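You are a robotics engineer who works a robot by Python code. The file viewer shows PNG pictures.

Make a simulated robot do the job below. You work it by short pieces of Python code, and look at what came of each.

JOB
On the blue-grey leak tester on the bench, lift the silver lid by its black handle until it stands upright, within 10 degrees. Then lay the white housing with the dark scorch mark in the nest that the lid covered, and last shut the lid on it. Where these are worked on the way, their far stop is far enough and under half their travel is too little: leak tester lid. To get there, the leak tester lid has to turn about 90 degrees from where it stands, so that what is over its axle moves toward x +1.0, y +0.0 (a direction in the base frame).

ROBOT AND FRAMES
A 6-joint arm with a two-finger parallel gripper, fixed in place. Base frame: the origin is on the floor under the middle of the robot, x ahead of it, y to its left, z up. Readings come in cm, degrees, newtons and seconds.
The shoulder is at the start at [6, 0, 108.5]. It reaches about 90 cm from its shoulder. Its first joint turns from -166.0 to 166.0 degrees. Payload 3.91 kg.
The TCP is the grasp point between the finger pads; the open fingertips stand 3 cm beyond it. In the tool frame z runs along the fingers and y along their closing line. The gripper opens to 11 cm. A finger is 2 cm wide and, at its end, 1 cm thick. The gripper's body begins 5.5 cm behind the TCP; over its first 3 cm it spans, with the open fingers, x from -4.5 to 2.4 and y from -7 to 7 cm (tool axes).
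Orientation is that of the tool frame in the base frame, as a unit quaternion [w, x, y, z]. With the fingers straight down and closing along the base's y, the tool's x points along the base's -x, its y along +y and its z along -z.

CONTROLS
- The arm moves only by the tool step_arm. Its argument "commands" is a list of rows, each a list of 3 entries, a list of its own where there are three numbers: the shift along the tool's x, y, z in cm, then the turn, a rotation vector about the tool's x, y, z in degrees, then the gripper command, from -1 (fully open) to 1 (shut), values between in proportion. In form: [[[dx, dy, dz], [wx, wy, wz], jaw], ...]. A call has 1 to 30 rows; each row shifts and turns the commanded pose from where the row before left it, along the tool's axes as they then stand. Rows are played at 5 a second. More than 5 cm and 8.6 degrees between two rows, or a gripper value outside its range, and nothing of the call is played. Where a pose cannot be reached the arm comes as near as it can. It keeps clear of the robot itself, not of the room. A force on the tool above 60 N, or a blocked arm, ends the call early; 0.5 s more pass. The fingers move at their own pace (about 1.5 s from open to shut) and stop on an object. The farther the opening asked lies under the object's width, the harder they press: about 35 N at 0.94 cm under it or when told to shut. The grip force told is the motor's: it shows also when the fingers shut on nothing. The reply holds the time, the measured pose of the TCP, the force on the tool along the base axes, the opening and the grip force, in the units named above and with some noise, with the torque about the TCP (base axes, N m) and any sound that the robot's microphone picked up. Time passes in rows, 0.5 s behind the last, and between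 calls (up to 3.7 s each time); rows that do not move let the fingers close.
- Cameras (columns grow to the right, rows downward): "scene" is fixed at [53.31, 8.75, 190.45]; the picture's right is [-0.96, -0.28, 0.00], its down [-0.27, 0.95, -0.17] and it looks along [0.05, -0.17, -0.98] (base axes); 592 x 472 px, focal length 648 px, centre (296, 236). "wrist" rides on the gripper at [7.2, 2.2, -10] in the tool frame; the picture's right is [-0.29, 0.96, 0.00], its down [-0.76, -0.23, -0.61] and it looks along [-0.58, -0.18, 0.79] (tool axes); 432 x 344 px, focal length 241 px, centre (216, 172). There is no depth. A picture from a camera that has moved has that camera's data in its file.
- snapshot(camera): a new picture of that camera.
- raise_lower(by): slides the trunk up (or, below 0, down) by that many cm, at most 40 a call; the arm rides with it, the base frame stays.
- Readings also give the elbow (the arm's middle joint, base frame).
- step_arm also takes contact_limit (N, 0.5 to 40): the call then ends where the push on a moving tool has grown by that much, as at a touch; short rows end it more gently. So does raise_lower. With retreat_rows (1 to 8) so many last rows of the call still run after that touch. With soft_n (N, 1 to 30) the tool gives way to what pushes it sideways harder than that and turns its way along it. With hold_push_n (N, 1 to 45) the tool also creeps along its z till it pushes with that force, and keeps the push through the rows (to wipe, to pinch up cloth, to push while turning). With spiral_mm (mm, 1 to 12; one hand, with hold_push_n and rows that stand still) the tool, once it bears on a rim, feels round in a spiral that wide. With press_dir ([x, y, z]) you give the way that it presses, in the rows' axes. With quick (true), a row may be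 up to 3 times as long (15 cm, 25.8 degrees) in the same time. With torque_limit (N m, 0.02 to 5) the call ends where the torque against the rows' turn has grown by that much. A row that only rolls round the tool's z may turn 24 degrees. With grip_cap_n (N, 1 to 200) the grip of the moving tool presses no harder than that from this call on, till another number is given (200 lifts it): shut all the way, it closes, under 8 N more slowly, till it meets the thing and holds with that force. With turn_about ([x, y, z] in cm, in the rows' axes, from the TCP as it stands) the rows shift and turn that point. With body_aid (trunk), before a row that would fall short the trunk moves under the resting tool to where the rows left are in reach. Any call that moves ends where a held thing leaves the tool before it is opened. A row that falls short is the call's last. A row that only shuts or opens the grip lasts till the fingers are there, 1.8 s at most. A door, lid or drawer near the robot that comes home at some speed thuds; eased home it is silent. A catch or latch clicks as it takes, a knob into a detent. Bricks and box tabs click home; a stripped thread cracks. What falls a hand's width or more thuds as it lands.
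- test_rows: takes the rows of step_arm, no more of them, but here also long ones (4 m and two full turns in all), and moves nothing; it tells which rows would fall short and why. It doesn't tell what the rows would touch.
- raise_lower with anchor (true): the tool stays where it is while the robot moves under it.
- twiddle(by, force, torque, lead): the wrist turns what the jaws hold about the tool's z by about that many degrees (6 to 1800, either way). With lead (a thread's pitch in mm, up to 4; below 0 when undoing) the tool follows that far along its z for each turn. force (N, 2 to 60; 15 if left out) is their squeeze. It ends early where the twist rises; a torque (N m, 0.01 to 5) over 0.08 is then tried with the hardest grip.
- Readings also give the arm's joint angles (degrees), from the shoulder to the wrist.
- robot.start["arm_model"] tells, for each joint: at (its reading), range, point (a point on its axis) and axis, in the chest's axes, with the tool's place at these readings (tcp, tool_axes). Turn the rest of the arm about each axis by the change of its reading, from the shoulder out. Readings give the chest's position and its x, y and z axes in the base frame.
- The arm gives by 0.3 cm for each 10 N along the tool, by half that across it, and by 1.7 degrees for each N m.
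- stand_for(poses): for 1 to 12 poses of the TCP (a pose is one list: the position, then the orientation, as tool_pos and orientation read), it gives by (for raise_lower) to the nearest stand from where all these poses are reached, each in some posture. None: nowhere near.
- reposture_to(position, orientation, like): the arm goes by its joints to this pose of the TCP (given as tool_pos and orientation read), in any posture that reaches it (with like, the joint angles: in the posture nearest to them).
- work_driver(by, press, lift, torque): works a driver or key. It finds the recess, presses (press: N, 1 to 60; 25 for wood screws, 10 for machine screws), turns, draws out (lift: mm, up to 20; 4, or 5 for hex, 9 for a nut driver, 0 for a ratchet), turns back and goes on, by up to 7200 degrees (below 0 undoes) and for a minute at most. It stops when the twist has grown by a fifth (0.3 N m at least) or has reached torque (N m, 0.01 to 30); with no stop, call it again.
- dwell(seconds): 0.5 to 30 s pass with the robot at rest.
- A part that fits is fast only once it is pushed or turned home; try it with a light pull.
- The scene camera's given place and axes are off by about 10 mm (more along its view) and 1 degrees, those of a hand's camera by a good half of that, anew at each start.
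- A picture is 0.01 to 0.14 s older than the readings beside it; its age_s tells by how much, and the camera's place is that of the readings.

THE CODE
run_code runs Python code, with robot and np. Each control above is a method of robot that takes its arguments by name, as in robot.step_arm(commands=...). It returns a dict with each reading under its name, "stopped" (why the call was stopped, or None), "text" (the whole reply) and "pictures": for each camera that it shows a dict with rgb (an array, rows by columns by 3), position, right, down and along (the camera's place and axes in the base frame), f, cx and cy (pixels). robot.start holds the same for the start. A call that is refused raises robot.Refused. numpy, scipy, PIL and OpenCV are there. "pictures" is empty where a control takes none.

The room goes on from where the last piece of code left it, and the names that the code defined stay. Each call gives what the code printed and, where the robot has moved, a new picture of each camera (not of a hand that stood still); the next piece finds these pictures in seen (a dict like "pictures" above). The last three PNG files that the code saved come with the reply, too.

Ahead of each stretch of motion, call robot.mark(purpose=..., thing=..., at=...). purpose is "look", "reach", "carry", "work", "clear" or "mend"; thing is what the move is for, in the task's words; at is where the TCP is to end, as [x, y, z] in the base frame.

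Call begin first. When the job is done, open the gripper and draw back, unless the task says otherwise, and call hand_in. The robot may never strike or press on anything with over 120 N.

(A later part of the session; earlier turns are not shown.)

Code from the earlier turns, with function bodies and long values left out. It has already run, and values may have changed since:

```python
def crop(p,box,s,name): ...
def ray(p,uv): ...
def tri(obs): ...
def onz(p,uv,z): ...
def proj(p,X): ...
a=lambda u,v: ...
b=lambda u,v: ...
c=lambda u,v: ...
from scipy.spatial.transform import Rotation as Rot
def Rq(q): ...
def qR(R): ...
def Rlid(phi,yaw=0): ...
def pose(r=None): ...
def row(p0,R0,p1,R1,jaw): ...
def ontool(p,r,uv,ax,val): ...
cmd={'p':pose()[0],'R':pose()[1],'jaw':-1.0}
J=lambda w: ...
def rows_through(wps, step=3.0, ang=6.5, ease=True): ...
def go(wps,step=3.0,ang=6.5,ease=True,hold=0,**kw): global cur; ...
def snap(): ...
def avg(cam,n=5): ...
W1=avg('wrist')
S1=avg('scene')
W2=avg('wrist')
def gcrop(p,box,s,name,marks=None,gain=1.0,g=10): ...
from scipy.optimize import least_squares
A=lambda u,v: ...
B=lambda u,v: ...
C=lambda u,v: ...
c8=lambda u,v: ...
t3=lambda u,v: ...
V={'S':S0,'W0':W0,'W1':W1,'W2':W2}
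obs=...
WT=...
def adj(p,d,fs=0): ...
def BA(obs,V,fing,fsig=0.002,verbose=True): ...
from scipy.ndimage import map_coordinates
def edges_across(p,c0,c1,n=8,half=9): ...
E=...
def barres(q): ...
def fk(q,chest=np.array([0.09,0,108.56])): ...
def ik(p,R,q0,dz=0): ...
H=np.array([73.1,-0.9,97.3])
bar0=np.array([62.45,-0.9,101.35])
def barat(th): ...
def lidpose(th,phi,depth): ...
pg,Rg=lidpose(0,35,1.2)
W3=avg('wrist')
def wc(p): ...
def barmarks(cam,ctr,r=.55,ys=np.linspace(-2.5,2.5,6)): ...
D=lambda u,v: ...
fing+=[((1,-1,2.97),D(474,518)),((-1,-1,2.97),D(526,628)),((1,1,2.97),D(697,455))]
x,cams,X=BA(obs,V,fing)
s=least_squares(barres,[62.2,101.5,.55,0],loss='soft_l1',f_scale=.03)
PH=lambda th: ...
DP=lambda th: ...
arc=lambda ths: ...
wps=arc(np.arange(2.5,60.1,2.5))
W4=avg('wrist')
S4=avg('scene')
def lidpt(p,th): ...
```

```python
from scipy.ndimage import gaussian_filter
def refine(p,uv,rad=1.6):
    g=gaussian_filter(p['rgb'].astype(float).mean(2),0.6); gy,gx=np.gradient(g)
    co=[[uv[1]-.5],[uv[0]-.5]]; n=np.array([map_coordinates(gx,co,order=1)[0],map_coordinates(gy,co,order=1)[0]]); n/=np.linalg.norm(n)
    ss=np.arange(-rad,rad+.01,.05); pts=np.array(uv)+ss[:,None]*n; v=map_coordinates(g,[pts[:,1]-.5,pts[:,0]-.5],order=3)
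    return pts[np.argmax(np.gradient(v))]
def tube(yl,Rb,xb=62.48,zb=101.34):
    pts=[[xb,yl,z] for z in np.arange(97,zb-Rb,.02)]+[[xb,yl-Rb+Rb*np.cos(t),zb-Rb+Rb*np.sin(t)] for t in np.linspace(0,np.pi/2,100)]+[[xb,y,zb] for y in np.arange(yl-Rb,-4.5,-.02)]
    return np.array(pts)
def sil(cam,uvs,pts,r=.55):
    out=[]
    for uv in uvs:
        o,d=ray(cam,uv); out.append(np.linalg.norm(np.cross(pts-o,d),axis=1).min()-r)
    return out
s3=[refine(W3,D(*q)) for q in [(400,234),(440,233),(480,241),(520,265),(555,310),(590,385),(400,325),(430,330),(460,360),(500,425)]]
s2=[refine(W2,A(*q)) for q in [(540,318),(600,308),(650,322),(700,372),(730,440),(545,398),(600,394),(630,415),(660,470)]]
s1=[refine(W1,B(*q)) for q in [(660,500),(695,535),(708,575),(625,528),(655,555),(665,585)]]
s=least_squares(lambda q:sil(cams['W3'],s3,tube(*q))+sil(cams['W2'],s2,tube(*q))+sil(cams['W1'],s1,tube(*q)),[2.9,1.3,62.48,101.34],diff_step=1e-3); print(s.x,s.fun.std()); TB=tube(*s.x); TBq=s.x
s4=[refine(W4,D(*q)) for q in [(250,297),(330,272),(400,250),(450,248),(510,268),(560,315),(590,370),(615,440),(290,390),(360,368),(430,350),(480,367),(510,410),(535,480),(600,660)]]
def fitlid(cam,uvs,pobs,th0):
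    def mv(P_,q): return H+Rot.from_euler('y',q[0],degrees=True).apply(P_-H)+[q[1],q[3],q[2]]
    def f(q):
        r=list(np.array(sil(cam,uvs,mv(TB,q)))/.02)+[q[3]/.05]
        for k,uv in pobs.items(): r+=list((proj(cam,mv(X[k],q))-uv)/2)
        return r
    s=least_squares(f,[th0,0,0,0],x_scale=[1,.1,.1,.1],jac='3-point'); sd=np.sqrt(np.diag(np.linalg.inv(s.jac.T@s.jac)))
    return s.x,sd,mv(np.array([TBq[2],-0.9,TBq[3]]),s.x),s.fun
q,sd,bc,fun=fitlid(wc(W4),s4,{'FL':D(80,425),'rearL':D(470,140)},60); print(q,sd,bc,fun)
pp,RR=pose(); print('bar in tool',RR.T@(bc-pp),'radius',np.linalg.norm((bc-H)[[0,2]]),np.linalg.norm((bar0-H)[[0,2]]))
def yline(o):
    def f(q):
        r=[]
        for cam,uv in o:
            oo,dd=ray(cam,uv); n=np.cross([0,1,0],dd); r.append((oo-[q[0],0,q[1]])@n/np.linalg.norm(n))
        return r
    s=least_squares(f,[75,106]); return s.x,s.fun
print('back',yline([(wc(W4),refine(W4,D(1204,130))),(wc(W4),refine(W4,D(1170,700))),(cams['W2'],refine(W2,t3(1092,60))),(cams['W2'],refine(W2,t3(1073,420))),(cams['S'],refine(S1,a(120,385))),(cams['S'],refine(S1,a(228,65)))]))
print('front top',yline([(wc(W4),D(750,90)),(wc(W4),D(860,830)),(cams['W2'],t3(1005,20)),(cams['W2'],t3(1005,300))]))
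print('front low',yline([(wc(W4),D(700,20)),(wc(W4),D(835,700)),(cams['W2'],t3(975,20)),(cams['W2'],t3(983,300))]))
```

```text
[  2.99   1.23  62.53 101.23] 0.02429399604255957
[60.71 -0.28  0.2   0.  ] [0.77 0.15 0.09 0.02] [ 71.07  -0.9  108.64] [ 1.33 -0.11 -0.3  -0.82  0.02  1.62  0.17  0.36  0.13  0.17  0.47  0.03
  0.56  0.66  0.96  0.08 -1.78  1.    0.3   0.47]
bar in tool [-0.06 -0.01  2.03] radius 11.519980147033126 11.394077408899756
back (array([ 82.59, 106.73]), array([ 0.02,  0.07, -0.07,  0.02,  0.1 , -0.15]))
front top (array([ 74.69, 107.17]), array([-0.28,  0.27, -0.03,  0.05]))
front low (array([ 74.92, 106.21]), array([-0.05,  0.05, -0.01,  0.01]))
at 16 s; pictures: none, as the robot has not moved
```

```python
H=np.array([73.12,-0.9,97.6]); bar0=np.array([62.53,-0.9,101.23])
DP=lambda th:np.interp(th,[0,15,60,90],[1.2,1.2,0.95,0.68])
wps=arc(np.arange(63,90.1,3))
print(robot.test_rows(commands=rows_through(wps,.6,4)[0])['text'])
robot.mark(purpose='work',thing='leak tester lid',at=list(map(float,wps[-1][0])))
r6=go(wps,step=0.6,ang=4,contact_limit=9,hold=3)
W5=avg('wrist'); S5=avg('scene')
gcrop(W5,(20,0,360,260),4,'a.png',marks=barmarks(wc(W5),barat(90))+[tuple(proj(wc(W5),lidpt(X[k],90))) for k in ['FL','FR','rearL','rearR','legL','legR']]+[tuple(proj(wc(W5),X[k]))+((0,255,255),) for k in ['green','dT','dB','brL','brR','lamp']])
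```

```text
every row is in reach
15 rows; clock: 19.6
tool_pos: [76.08, -1.0, 110.23]
orientation: [0.087, 0.698, 0.705, 0.088]
wrist_force: [-4.0, -1.0, -1.0]
mean force: [-3.75, -0.41, -1.54]
torque: [0.09, 0.21, 0.35]
opening: 1.17
grip_force: 17.1
joint angles: [0.9, 63.6, 0.0, 16.2, 0.5, 85.9, 88.4]
elbow: [37.51, -0.17, 127.45]
joints allow a turn about the tool's z of: [80.0, -260.0]
trunk travel left (down, up): [-52.5, 6.5]
chest position: [0.04, -0.03, 108.5]
chest axes: [[1.0, 0.0, -0.0011], [0.0, 1.0, -0.0003], [0.0011, 0.0003, 1.0]]
err [-0.09 -0.1  -0.21] [0.01 0.28 0.57]
at 20 s; pictures: scene, wrist, a.png
```

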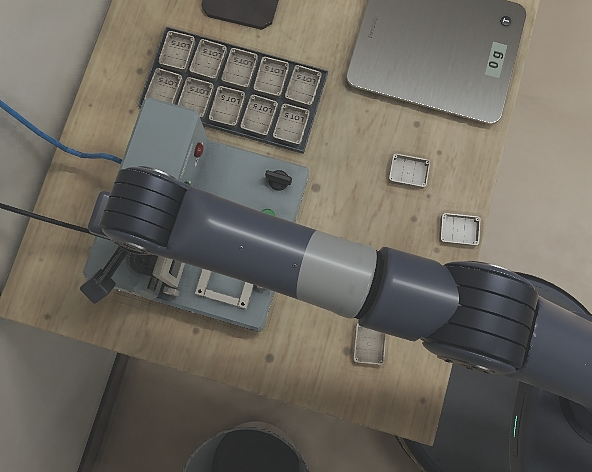

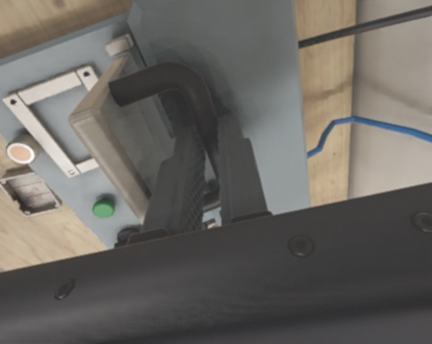

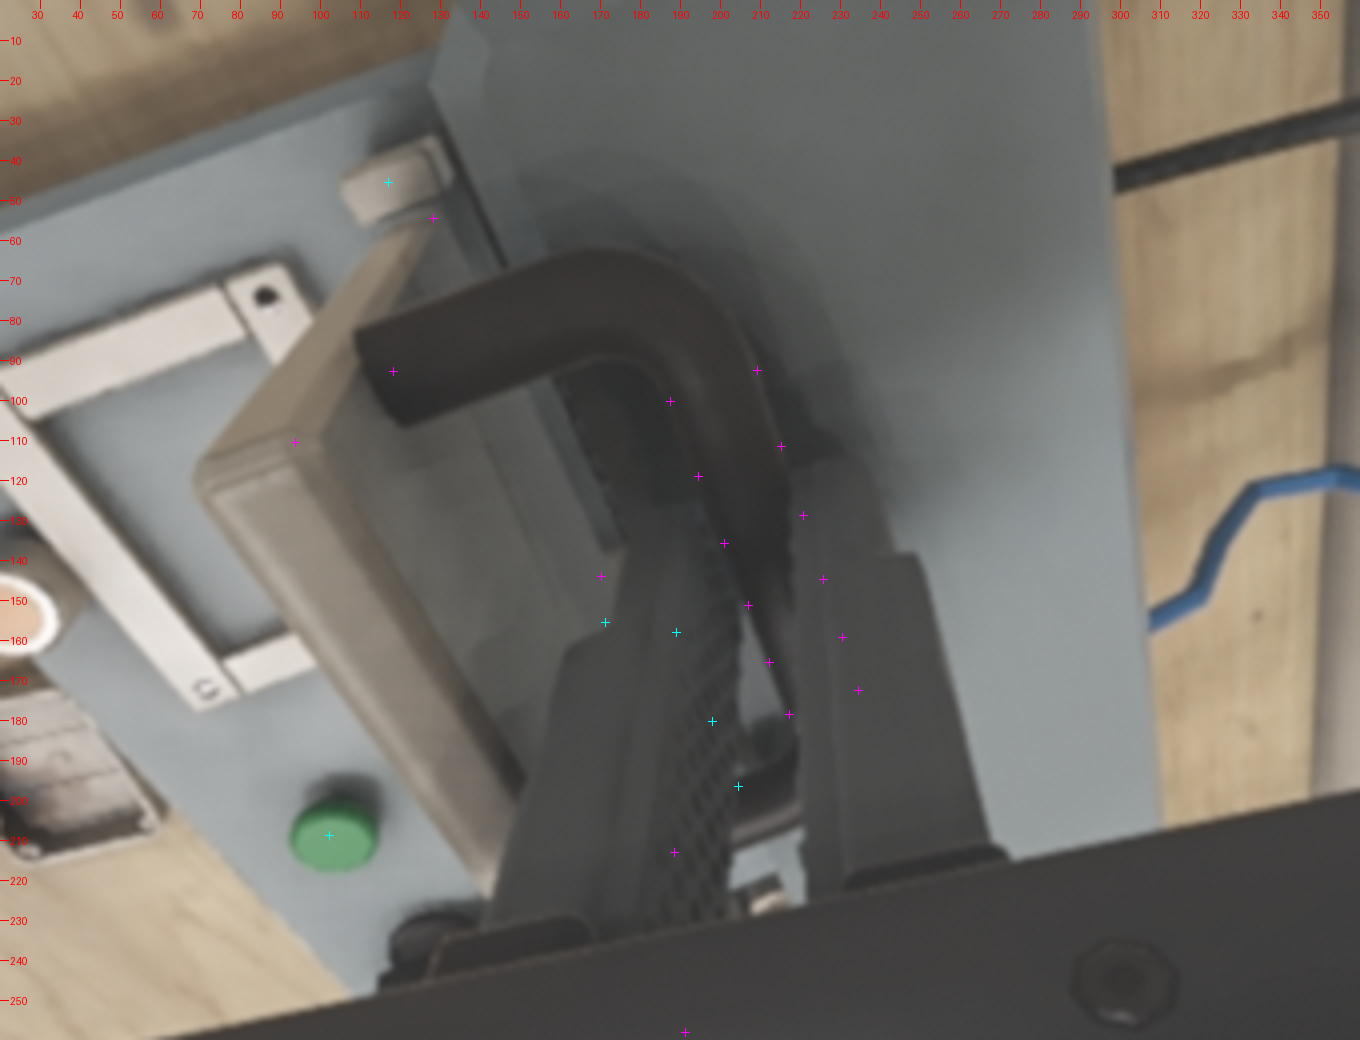

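```python
F=lambda u,v:(20+u/4,v/4)
s5=[refine(W5,F(*q)) for q in [(380,322),(450,298),(540,260),(600,248),(660,258),(715,300),(750,360),(440,417),(500,392),(550,370)]]
q,sd,bc,fun=fitlid(wc(W5),s5,{'FL':F(295,445),'rearL':F(432,220)},90); print(q,sd,bc)
wt=adj(WT,x[6:12],x[13])
def onx(uv,xx=0.94):
    o,d=ray(wt,uv); return o+d*(xx-o[0])/d[0]
for uv in [A(1100,665),A(1150,778),A(1215,782),A(1290,930),A(1378,1110),t3(945,600)]: print(onx(uv)-[0,2.0,0])
robot.mark(purpose='clear',thing='black handle of the leak tester lid',at=list(map(float,cmd['p'])))
prel=cmd['p']+cmd['R'][:,1]*0.03; Rrel=cmd['R'].copy()
r7=go([(prel,Rrel,J(1.75))],hold=3)
W6=avg('wrist')
gcrop(W6,(20,0,360,260),4,'a.png',marks=barmarks(wc(W6),barat(90))+[tuple(proj(wc(W6),lidpt(X[k],90))) for k in ['FL','FR','rearL','rearR','legL','legR']])
```

```text
[90.16 -0.1  -0.07 -0.03] [0.7  0.13 0.11 0.02] [ 76.68  -0.93 108.11]
[0.94 1.02 2.41]
[0.94 1.04 0.39]
[0.94 1.44 0.1 ]
[ 0.94  1.45 -1.78]
[ 0.94  1.45 -3.43]
[ 0.94  1.39 -4.06]
4 rows; clock: 21.4
tool_pos: [76.1, -0.96, 110.46]
orientation: [0.087, 0.701, 0.702, 0.09]
wrist_force: [0.1, 0.8, -0.7]
mean force: [0.06, 0.03, 0.31]
torque: [0.04, -0.01, 0.0]
opening: 1.75
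grip_force: 0.0
joint angles: [1.0, 63.6, 0.0, 16.2, 0.5, 85.7, 89.0]
elbow: [37.43, -0.77, 127.5]
joints allow a turn about the tool's z of: [80.0, -260.0]
trunk travel left (down, up): [-52.5, 6.5]
chest position: [0.11, 0.05, 108.54]
chest axes: [[1.0, 0.0, -0.0013], [0.0, 1.0, -0.0004], [0.0013, 0.0004, 1.0]]
err [-0.1  -0.06  0.02] [0.23 0.12 0.11]
at 21 s; pictures: scene, wrist, a.png
```

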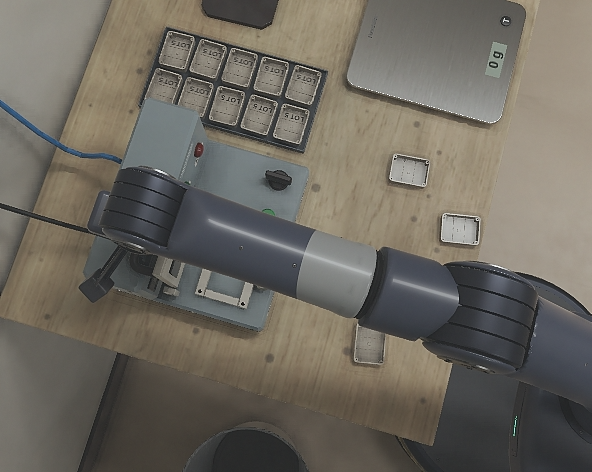

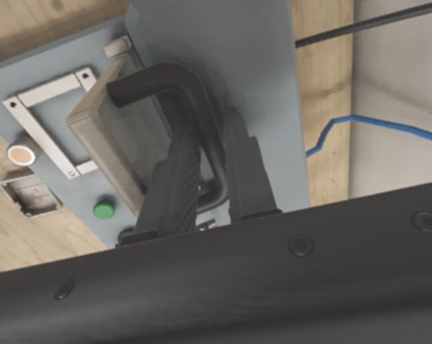

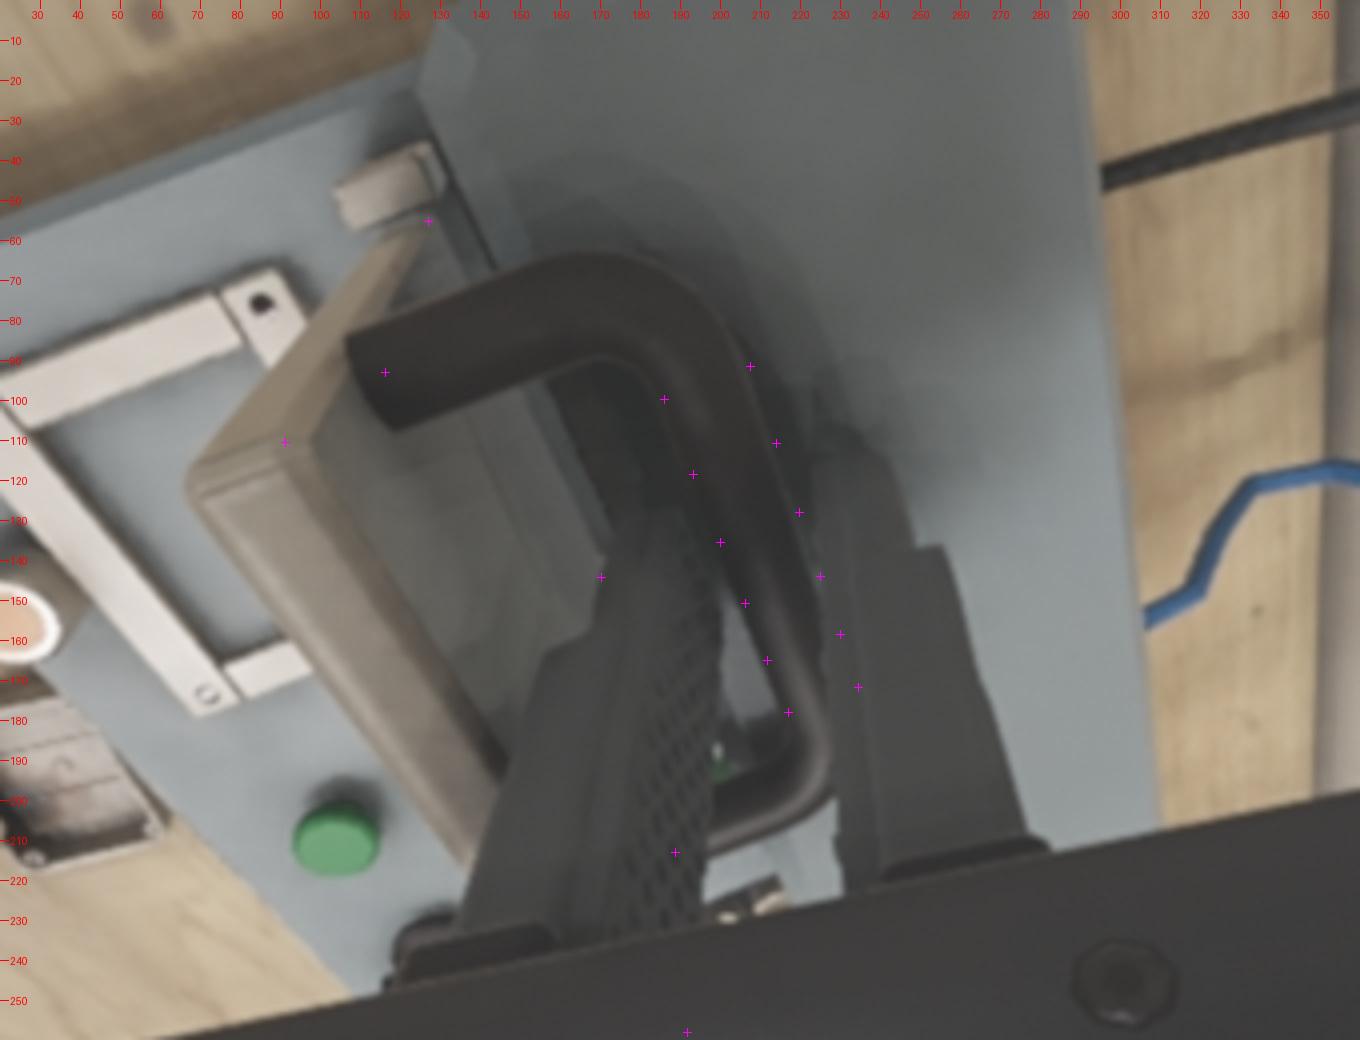

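```python
gcrop(W6,(0,50,130,230),7,'a.png')
gcrop(S5,(170,245,280,335),10,'b.png',gain=1.15)
gcrop(W4,(0,30,160,230),6,'c.png')
```

```text
at 21 s; pictures: a.png, b.png, c.png
```

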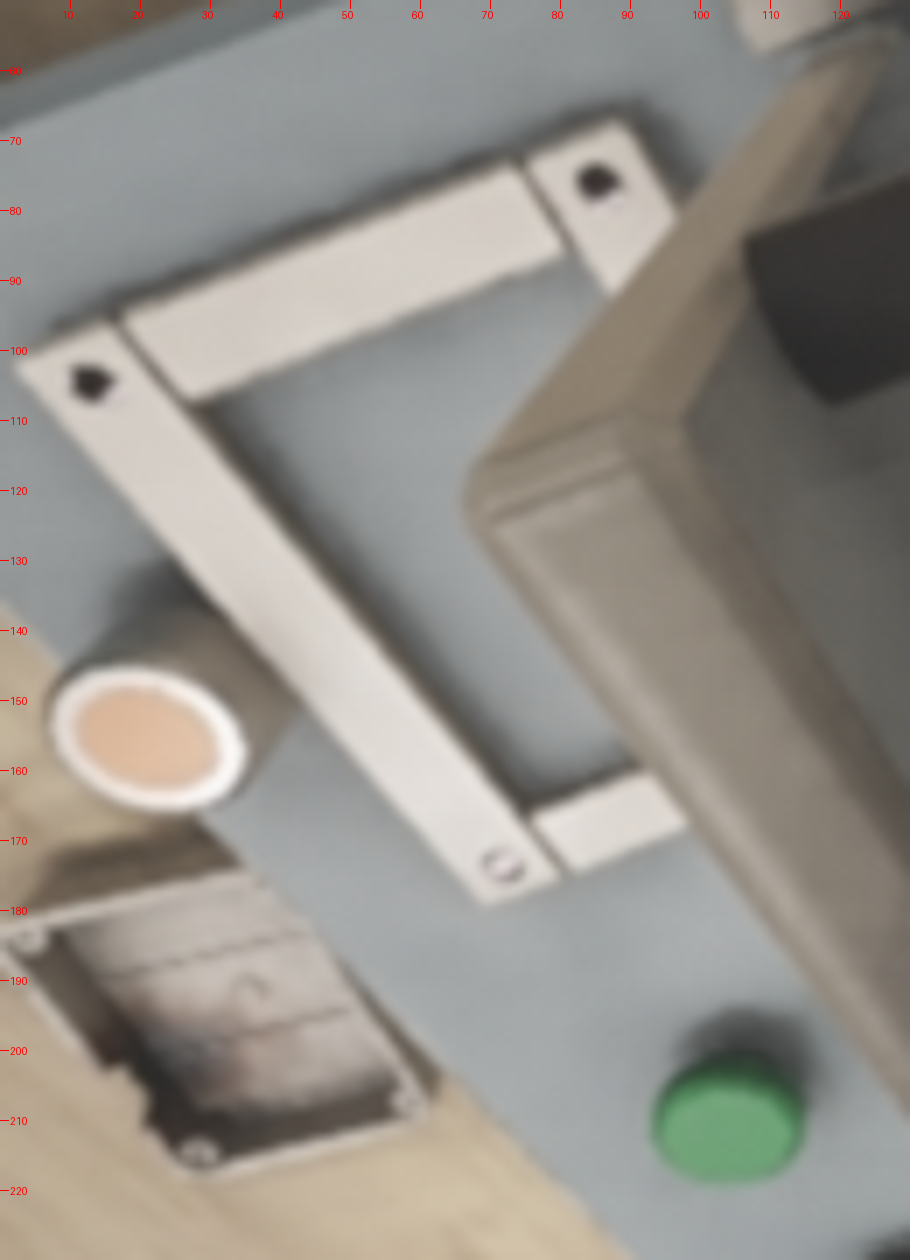

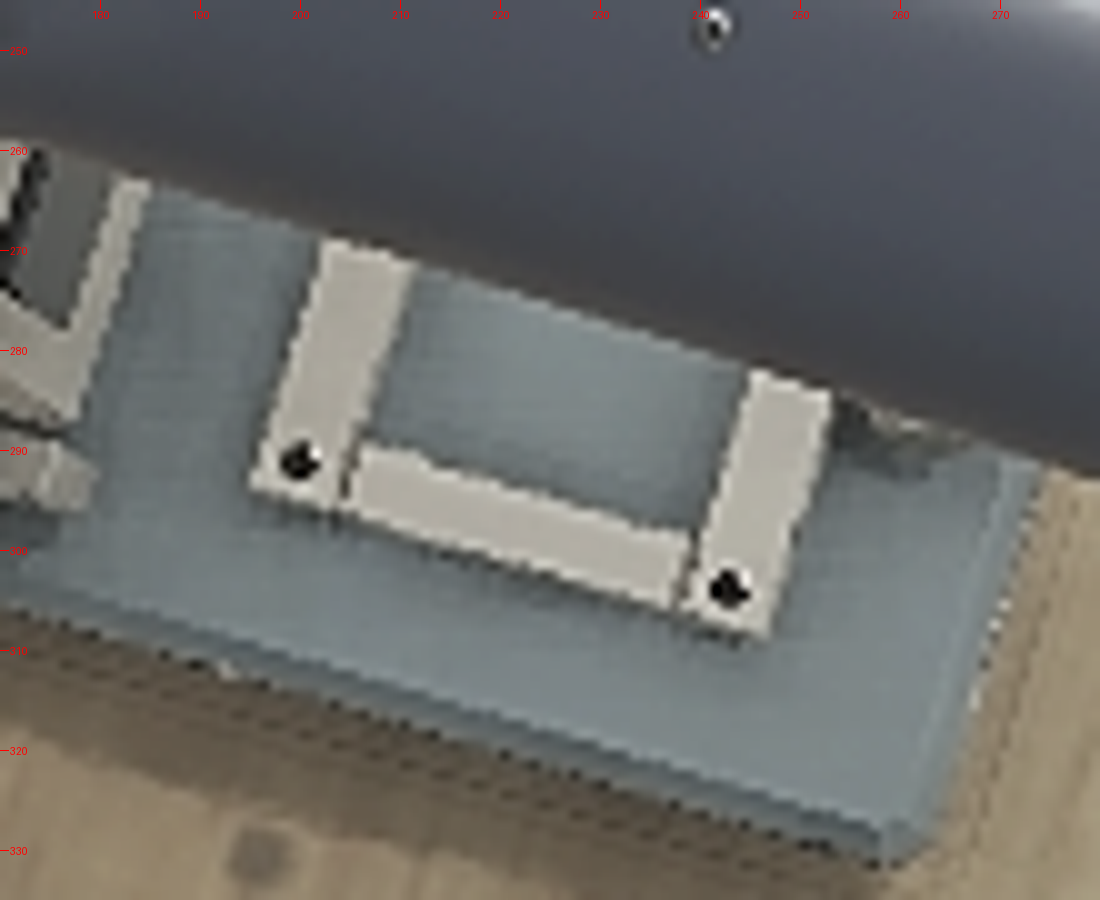

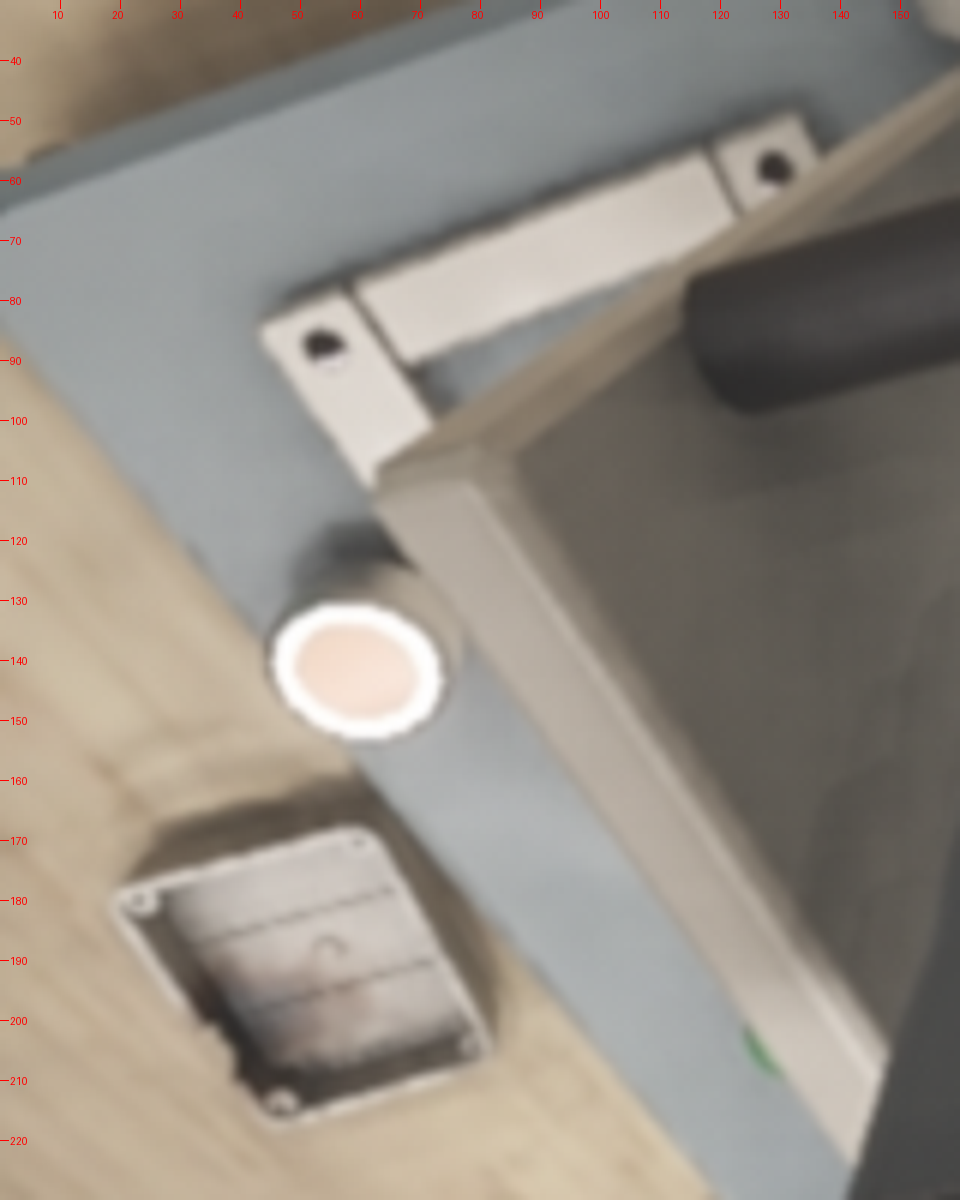

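```python
G=lambda u,v:(u/7,50+v/7); Hs=lambda u,v:(170+u/10,245+v/10); K=lambda u,v:(u/6,30+v/6)
V['W4']=W4; V['W6']=W6
obs['green']['W6']=G(728,1130)
obs['h1'].update({'W4':K(139,901),'W6':G(25,937)}); obs['h2'].update({'W4':K(358,843)})
obs['h3']={'W4':K(470,1046),'W6':G(404,1103),'S':C(1032,402)}
obs['h4']={'W4':K(281,1103),'W6':G(196,1155),'S':C(1159,459)}
obs['nFL']={'W4':K(258,327),'W6':G(12,366),'S':Hs(765,640)}
obs['nBL']={'W4':K(797,112),'W6':G(622,116),'S':Hs(247,487)}
obs['niFL']={'W4':K(408,368),'W6':G(197,405),'S':Hs(697,538)}
obs['niBL']={'W6':G(570,252),'S':Hs(361,443)}
obs['sFL']={'W4':K(326,347),'W6':G(94,386),'S':Hs(731,587)}
obs['sBL']={'W4':K(775,171),'W6':G(600,184),'S':Hs(301,459)}
obs['brL'].update({'W4':D(440,103),'W6':F(378,186)})
x,cams,X=BA(obs,V,fing)
zt=np.mean([X[k][2] for k in ['nFL','nBL','niFL','niBL']]); print(zt)
for k,uv in {'niFR':G(527,817),'nFR':G(487,908),'niFL':G(197,405),'niBL':G(570,252)}.items(): print(k,onz(cams['W6'],uv,zt))
print('post',tri([(cams['W4'],K(357,671)),(cams['W6'],G(147,738))]))
```

```text
cost 20.70835860392839 143 S [-0.55 -0.74  0.31  0.52  0.55  0.04] W [0.22 0.17 1.36 0.14 0.11 0.69] f [0.01 0.02] bench 89.89493004180109 0.18588344481272312 fing [-0.06  0.09  0.03]
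bA [56.91  9.38 89.9 ] [0.12 0.08 0.19] {'S': 0.2, 'W0': 0.2, 'W1': 0.1, 'W2': 0.3}
bB [68.91  8.54 89.9 ] [0.14 0.1  0.19] {'S': 0.1, 'W0': 0.3, 'W1': 0.1}
b1 [45.86  5.14 89.89] [0.11 0.09 0.19] {'S': 0.2, 'W0': 0.0, 'W1': 0.3}
b3 [ 41.04 -17.78  89.89] [0.11 0.14 0.19] {'S': 0.0, 'W0': 0.3, 'W1': 0.2}
b4 [ 36.41 -13.87  89.89] [0.11 0.14 0.19] {'S': 0.1, 'W0': 0.5, 'W1': 0.4}
b5 [ 39.75 -21.99  89.9 ] [0.12 0.15 0.19] {'S': 0.1, 'W0': 0.2, 'W1': 0.1}
b6 [ 39.83 -29.5   89.89] [0.13 0.18 0.19] {'S': 0.1, 'W1': 0.4}
green [ 62.89 -10.44  95.97] [0.09 0.09 0.15] {'S': 0.4, 'W0': 0.1, 'W1': 0.2, 'W2': 0.2, 'W3': 0.4, 'W6': 0.6}
rearL [73.27  3.27 98.  ] [0.13 0.09 0.2 ] {'S': 0.0, 'W2': 0.1}
rearR [73.32 -5.3  97.93] [0.14 0.1  0.17] {'S': 0.6, 'W1': 0.6, 'W2': 0.2, 'W3': 0.3}
FL [59.48  3.38 97.62] [0.1  0.06 0.2 ] {'S': 0.6, 'W2': 0.6, 'W1': 0.5, 'W0': 0.5, 'W3': 0.3}
FR [59.43 -5.33 97.8 ] [0.11 0.1  0.22] {'S': 0.2, 'W1': 0.1, 'W0': 0.7}
dT [ 74.79  -6.49 103.3 ] [0.13 0.1  0.17] {'S': 0.0, 'W1': 0.2, 'W2': 0.1}
dB [74.64 -6.43 99.45] [0.13 0.1  0.16] {'S': 0.2, 'W1': 0.4, 'W2': 0.5, 'W3': 0.1}
lamp [ 74.62  -9.96 101.41] [0.13 0.11 0.16] {'S': 0.5, 'W2': 0.5, 'W1': 0.3, 'W3': 0.4}
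legL [62.31  3.06 98.04] [0.31 0.12 0.45] {'W2': 0.2, 'W1': 0.2, 'W0': 0.4}
legR [62.15 -4.72 98.29] [0.42 0.35 0.6 ] {'W2': 0.4, 'W1': 0.6, 'W0': 0.2}
h1 [53.09 -4.7  91.23] [0.1  0.08 0.18] {'W2': 0.5, 'S': 0.5, 'W3': 0.4, 'W4': 0.4, 'W6': 0.5}
h2 [56.74 -5.29 91.33] [0.09 0.09 0.18] {'S': 0.0, 'W2': 0.4, 'W1': 0.2, 'W3': 0.5, 'W4': 0.3}
D1 [41.52  0.31 91.41] [0.11 0.12 0.4 ] {'W1': 0.2, 'S': 0.1}
D2 [45.13  0.88 91.32] [0.11 0.11 0.37] {'W1': 0.1, 'S': 0.0}
brL [73.02  4.19 98.28] [0.08 0.07 0.16] {'W2': 0.5, 'S': 0.4, 'W4': 0.5, 'W6': 0.9}
brR [73.04 -6.19 98.07] [0.12 0.1  0.17] {'W2': 0.1, 'S': 0.1, 'W1': 0.3, 'W3': 0.3}
h3 [ 55.8  -10.24  91.29] [0.11 0.11 0.22] {'W4': 0.4, 'W6': 0.4, 'S': 0.4}
h4 [52.22 -9.65 91.26] [0.12 0.1  0.21] {'W4': 0.0, 'W6': 0.2, 'S': 0.1}
nFL [61.99  3.42 95.48] [0.1  0.07 0.21] {'W4': 0.2, 'W6': 0.4, 'S': 0.5}
nBL [69.87  3.46 95.44] [0.09 0.07 0.27] {'W4': 0.1, 'W6': 0.0, 'S': 0.1}
niFL [63.35  2.27 95.33] [0.1  0.07 0.22] {'W4': 0.3, 'W6': 0.4, 'S': 0.4}
niBL [68.47  2.34 95.56] [0.1  0.08 0.26] {'W6': 0.3, 'S': 0.3}
sFL [62.64  2.9  95.6 ] [0.1  0.07 0.21] {'W4': 0.3, 'W6': 0.2, 'S': 0.1}
sBL [69.23  2.87 95.52] [0.09 0.07 0.26] {'W4': 0.1, 'W6': 0.1, 'S': 0.2}
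[array([-0.1,  0.3]), array([ 0.5, -0.3]), array([-0.1, -0.6]), array([0.1, 0.5]), array([-0.2, -0.2]), array([-0.2, -0.2]), array([0.1, 0.2]), array([-0.1, -0.1]), array([-0.2,  0.4]), array([0.5, 0.4]), array([-0.4, -0.1]), array([ 0.2, -0.1])]
95.45373756901556
niFR [63.33 -4.37 95.45]
nFR [61.95 -5.46 95.45]
niFL [63.43  2.26 95.45]
niBL [68.43  2.3  95.45]
post (array([60.53, -1.02, 96.41]), [0.00987407921525708, 0.009874079215254943])
at 21 s; pictures: none, as the robot has not moved
```

```python
def Rdown(yaw,phi=0):
    return Rot.from_euler('y',-phi,degrees=True).as_matrix()@Rot.from_euler('z',yaw,degrees=True).as_matrix()@np.diag([-1.,1,-1])
print(np.abs(Rdown(-90,14.5)-Rlid(14.5)).max())
out1=prel-Rrel[:,2]*4.6
w1=[(out1,Rrel,J(1.75)),([72.8,-1.0,116.3],Rdown(-86,16),J(1.75))]
pv=np.array([59.0,-5.0,106.5])
w2=[([67.5,-2,115.6],Rdown(-62,12),J(3.5)),([62.5,-3.5,112],Rdown(-34,5),J(6)),(pv,Rdown(-10,0),J(8))]
# one call: slow while the finger is beside the lid, then faster
rowsA,last=rows_through(w1,step=1.3,ang=4,ease=False); keep=dict(cmd); cmd.update(p=last[0],R=last[1],jaw=last[2])
rowsB,last=rows_through(w2,step=2.6,ang=7.5,ease=True); cmd.update(keep)
print(len(rowsA),len(rowsB),robot.test_rows(commands=rowsA+rowsB)['text'])
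```

```text
2.220446049250313e-16
6 13 every row is in reach
at 21 s; pictures: scene, wrist
```

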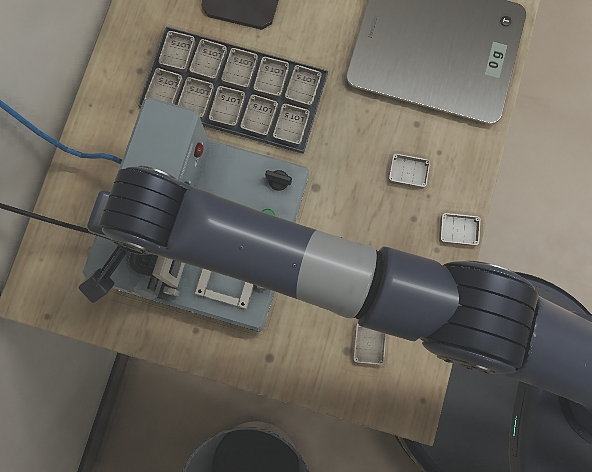

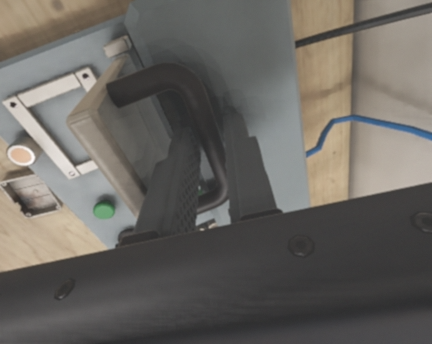

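```python
robot.mark(purpose='clear',thing='black handle of the leak tester lid',at=list(map(float,out1-Rrel[:,2]*0.4)))
r8=go([(out1-Rrel[:,2]*0.4,Rrel,J(1.75))],step=1.5)
robot.mark(purpose='reach',thing='white housing with the dark scorch mark',at=list(map(float,pv)))
r9=go(w1[1:]+w2,step=2.6,ang=7.5)
W7=avg('wrist'); S7=avg('scene')
gcrop(W7,(60,0,380,260),4,'a.png',marks=[tuple(proj(wc(W7),X[k])) for k in X])
gcrop(S4,(120,170,280,340),6,'b.png',gain=1.3)
```

```text
6 rows; clock: 23.0
tool_pos: [74.79, -0.88, 115.44]
orientation: [0.087, 0.701, 0.702, 0.09]
wrist_force: [0.0, -0.7, 0.8]
torque: [-0.03, 0.0, -0.01]
opening: 1.75
grip_force: 0.0
joint angles: [1.0, 61.5, 0.0, 11.7, 0.5, 92.3, 89.1]
elbow: [36.62, -0.22, 128.67]
joints allow a turn about the tool's z of: [80.0, -260.0]
trunk travel left (down, up): [-52.5, 6.5]
chest position: [0.11, 0.04, 108.54]
chest axes: [[1.0, 0.0, -0.0013], [0.0, 1.0, -0.0004], [0.0013, 0.0004, 1.0]]
err [-0.16  0.02  0.16] [0.23 0.12 0.11]
14 rows; clock: 26.5
tool_pos: [58.92, -5.07, 106.52]
orientation: [-0.001, 0.084, 0.996, 0.001]
wrist_force: [-0.2, 0.4, -0.3]
torque: [0.01, -0.01, 0.0]
opening: 8.0
grip_force: 0.1
joint angles: [5.6, 40.2, 0.0, 64.1, 0.2, 75.7, 4.1]
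elbow: [27.27, -1.8, 138.01]
joints allow a turn about the tool's z of: [160.0, -170.0]
trunk travel left (down, up): [-52.5, 6.5]
chest position: [0.07, 0.04, 108.54]
chest axes: [[1.0, 0.0, -0.0009], [0.0, 1.0, -0.0003], [0.0009, 0.0003, 1.0]]
err [-0.08 -0.07  0.02] [0.12 0.1  0.36]
at 27 s; pictures: scene, wrist, a.png, b.png
```

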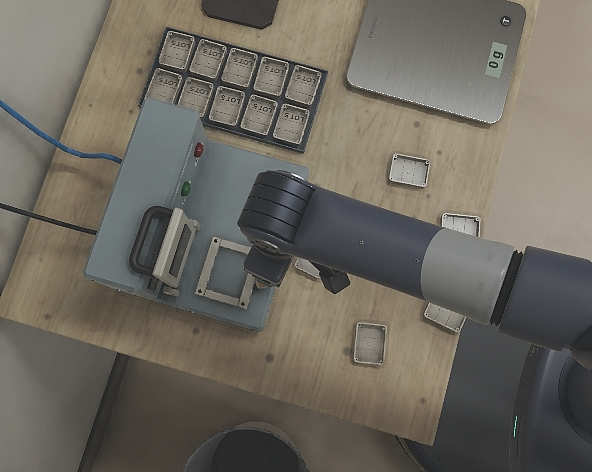

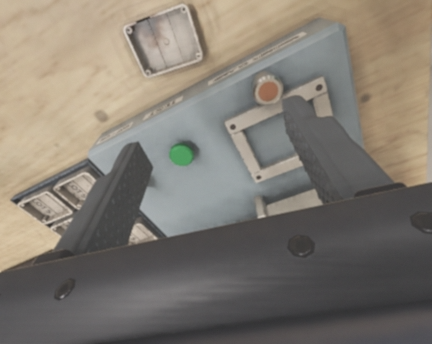

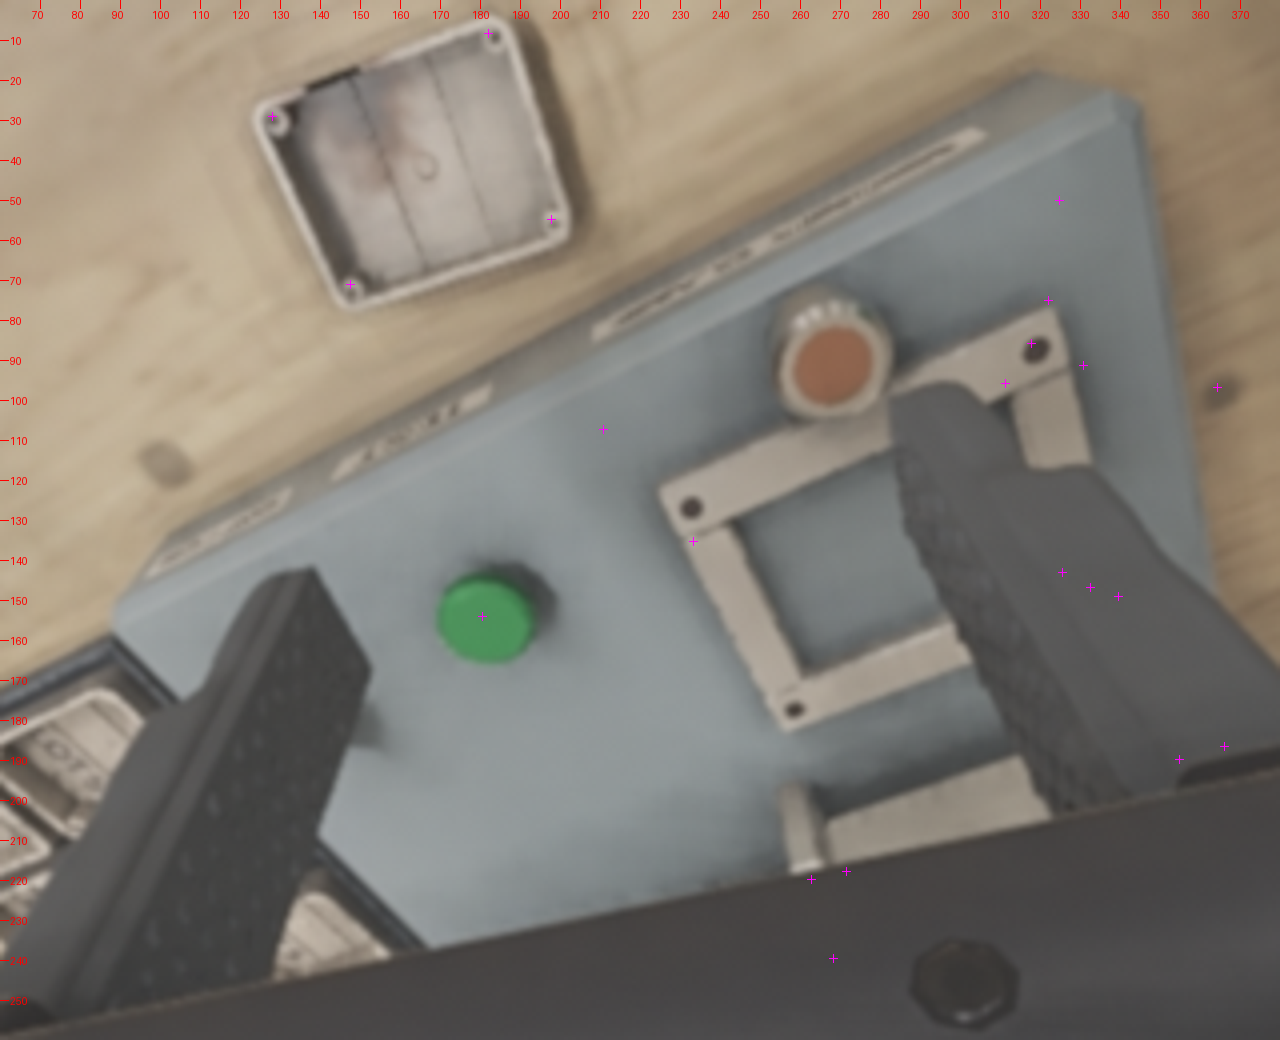

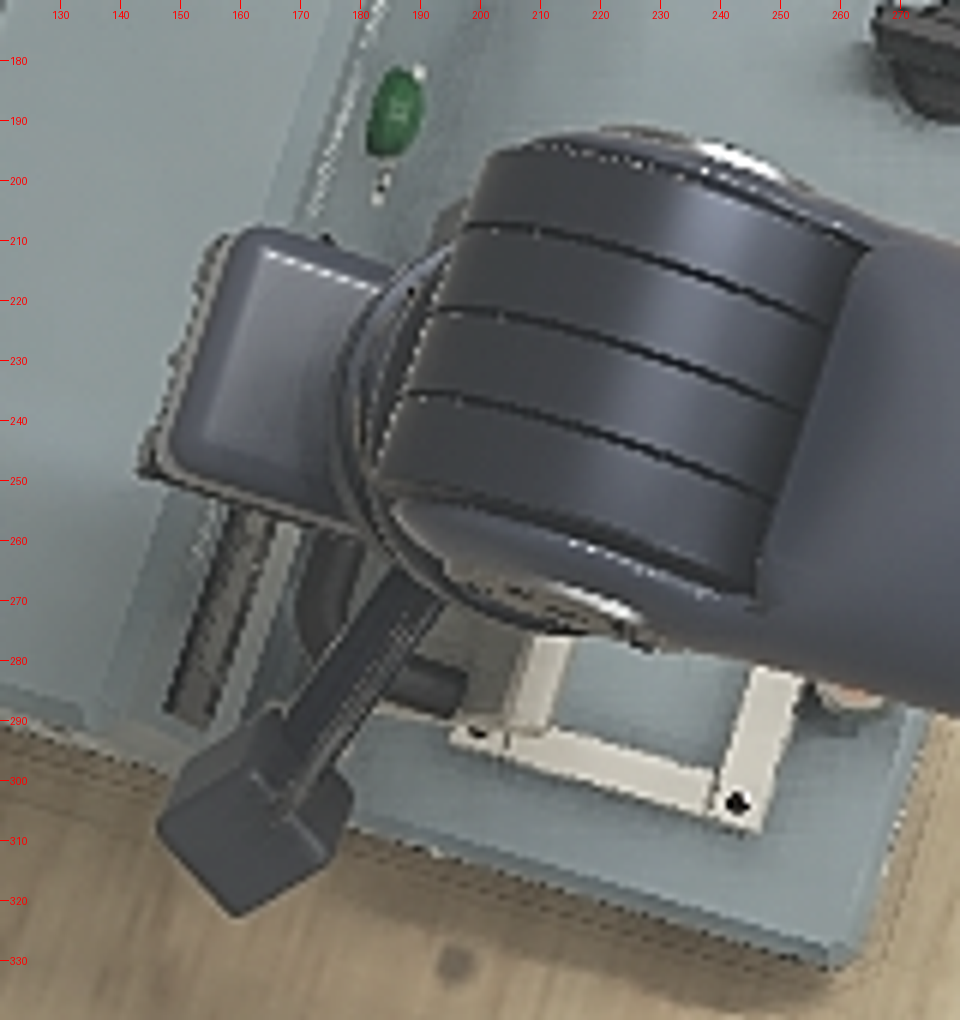

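```python
gcrop(W7,(210,0,360,200),6,'a.png',gain=1.2)
gcrop(W7,(110,0,220,90),10,'b.png',gain=1.1)
gcrop(S7,(120,190,290,335),7,'c.png',gain=1.3)
```

```text
at 27 s; pictures: a.png, b.png, c.png
```

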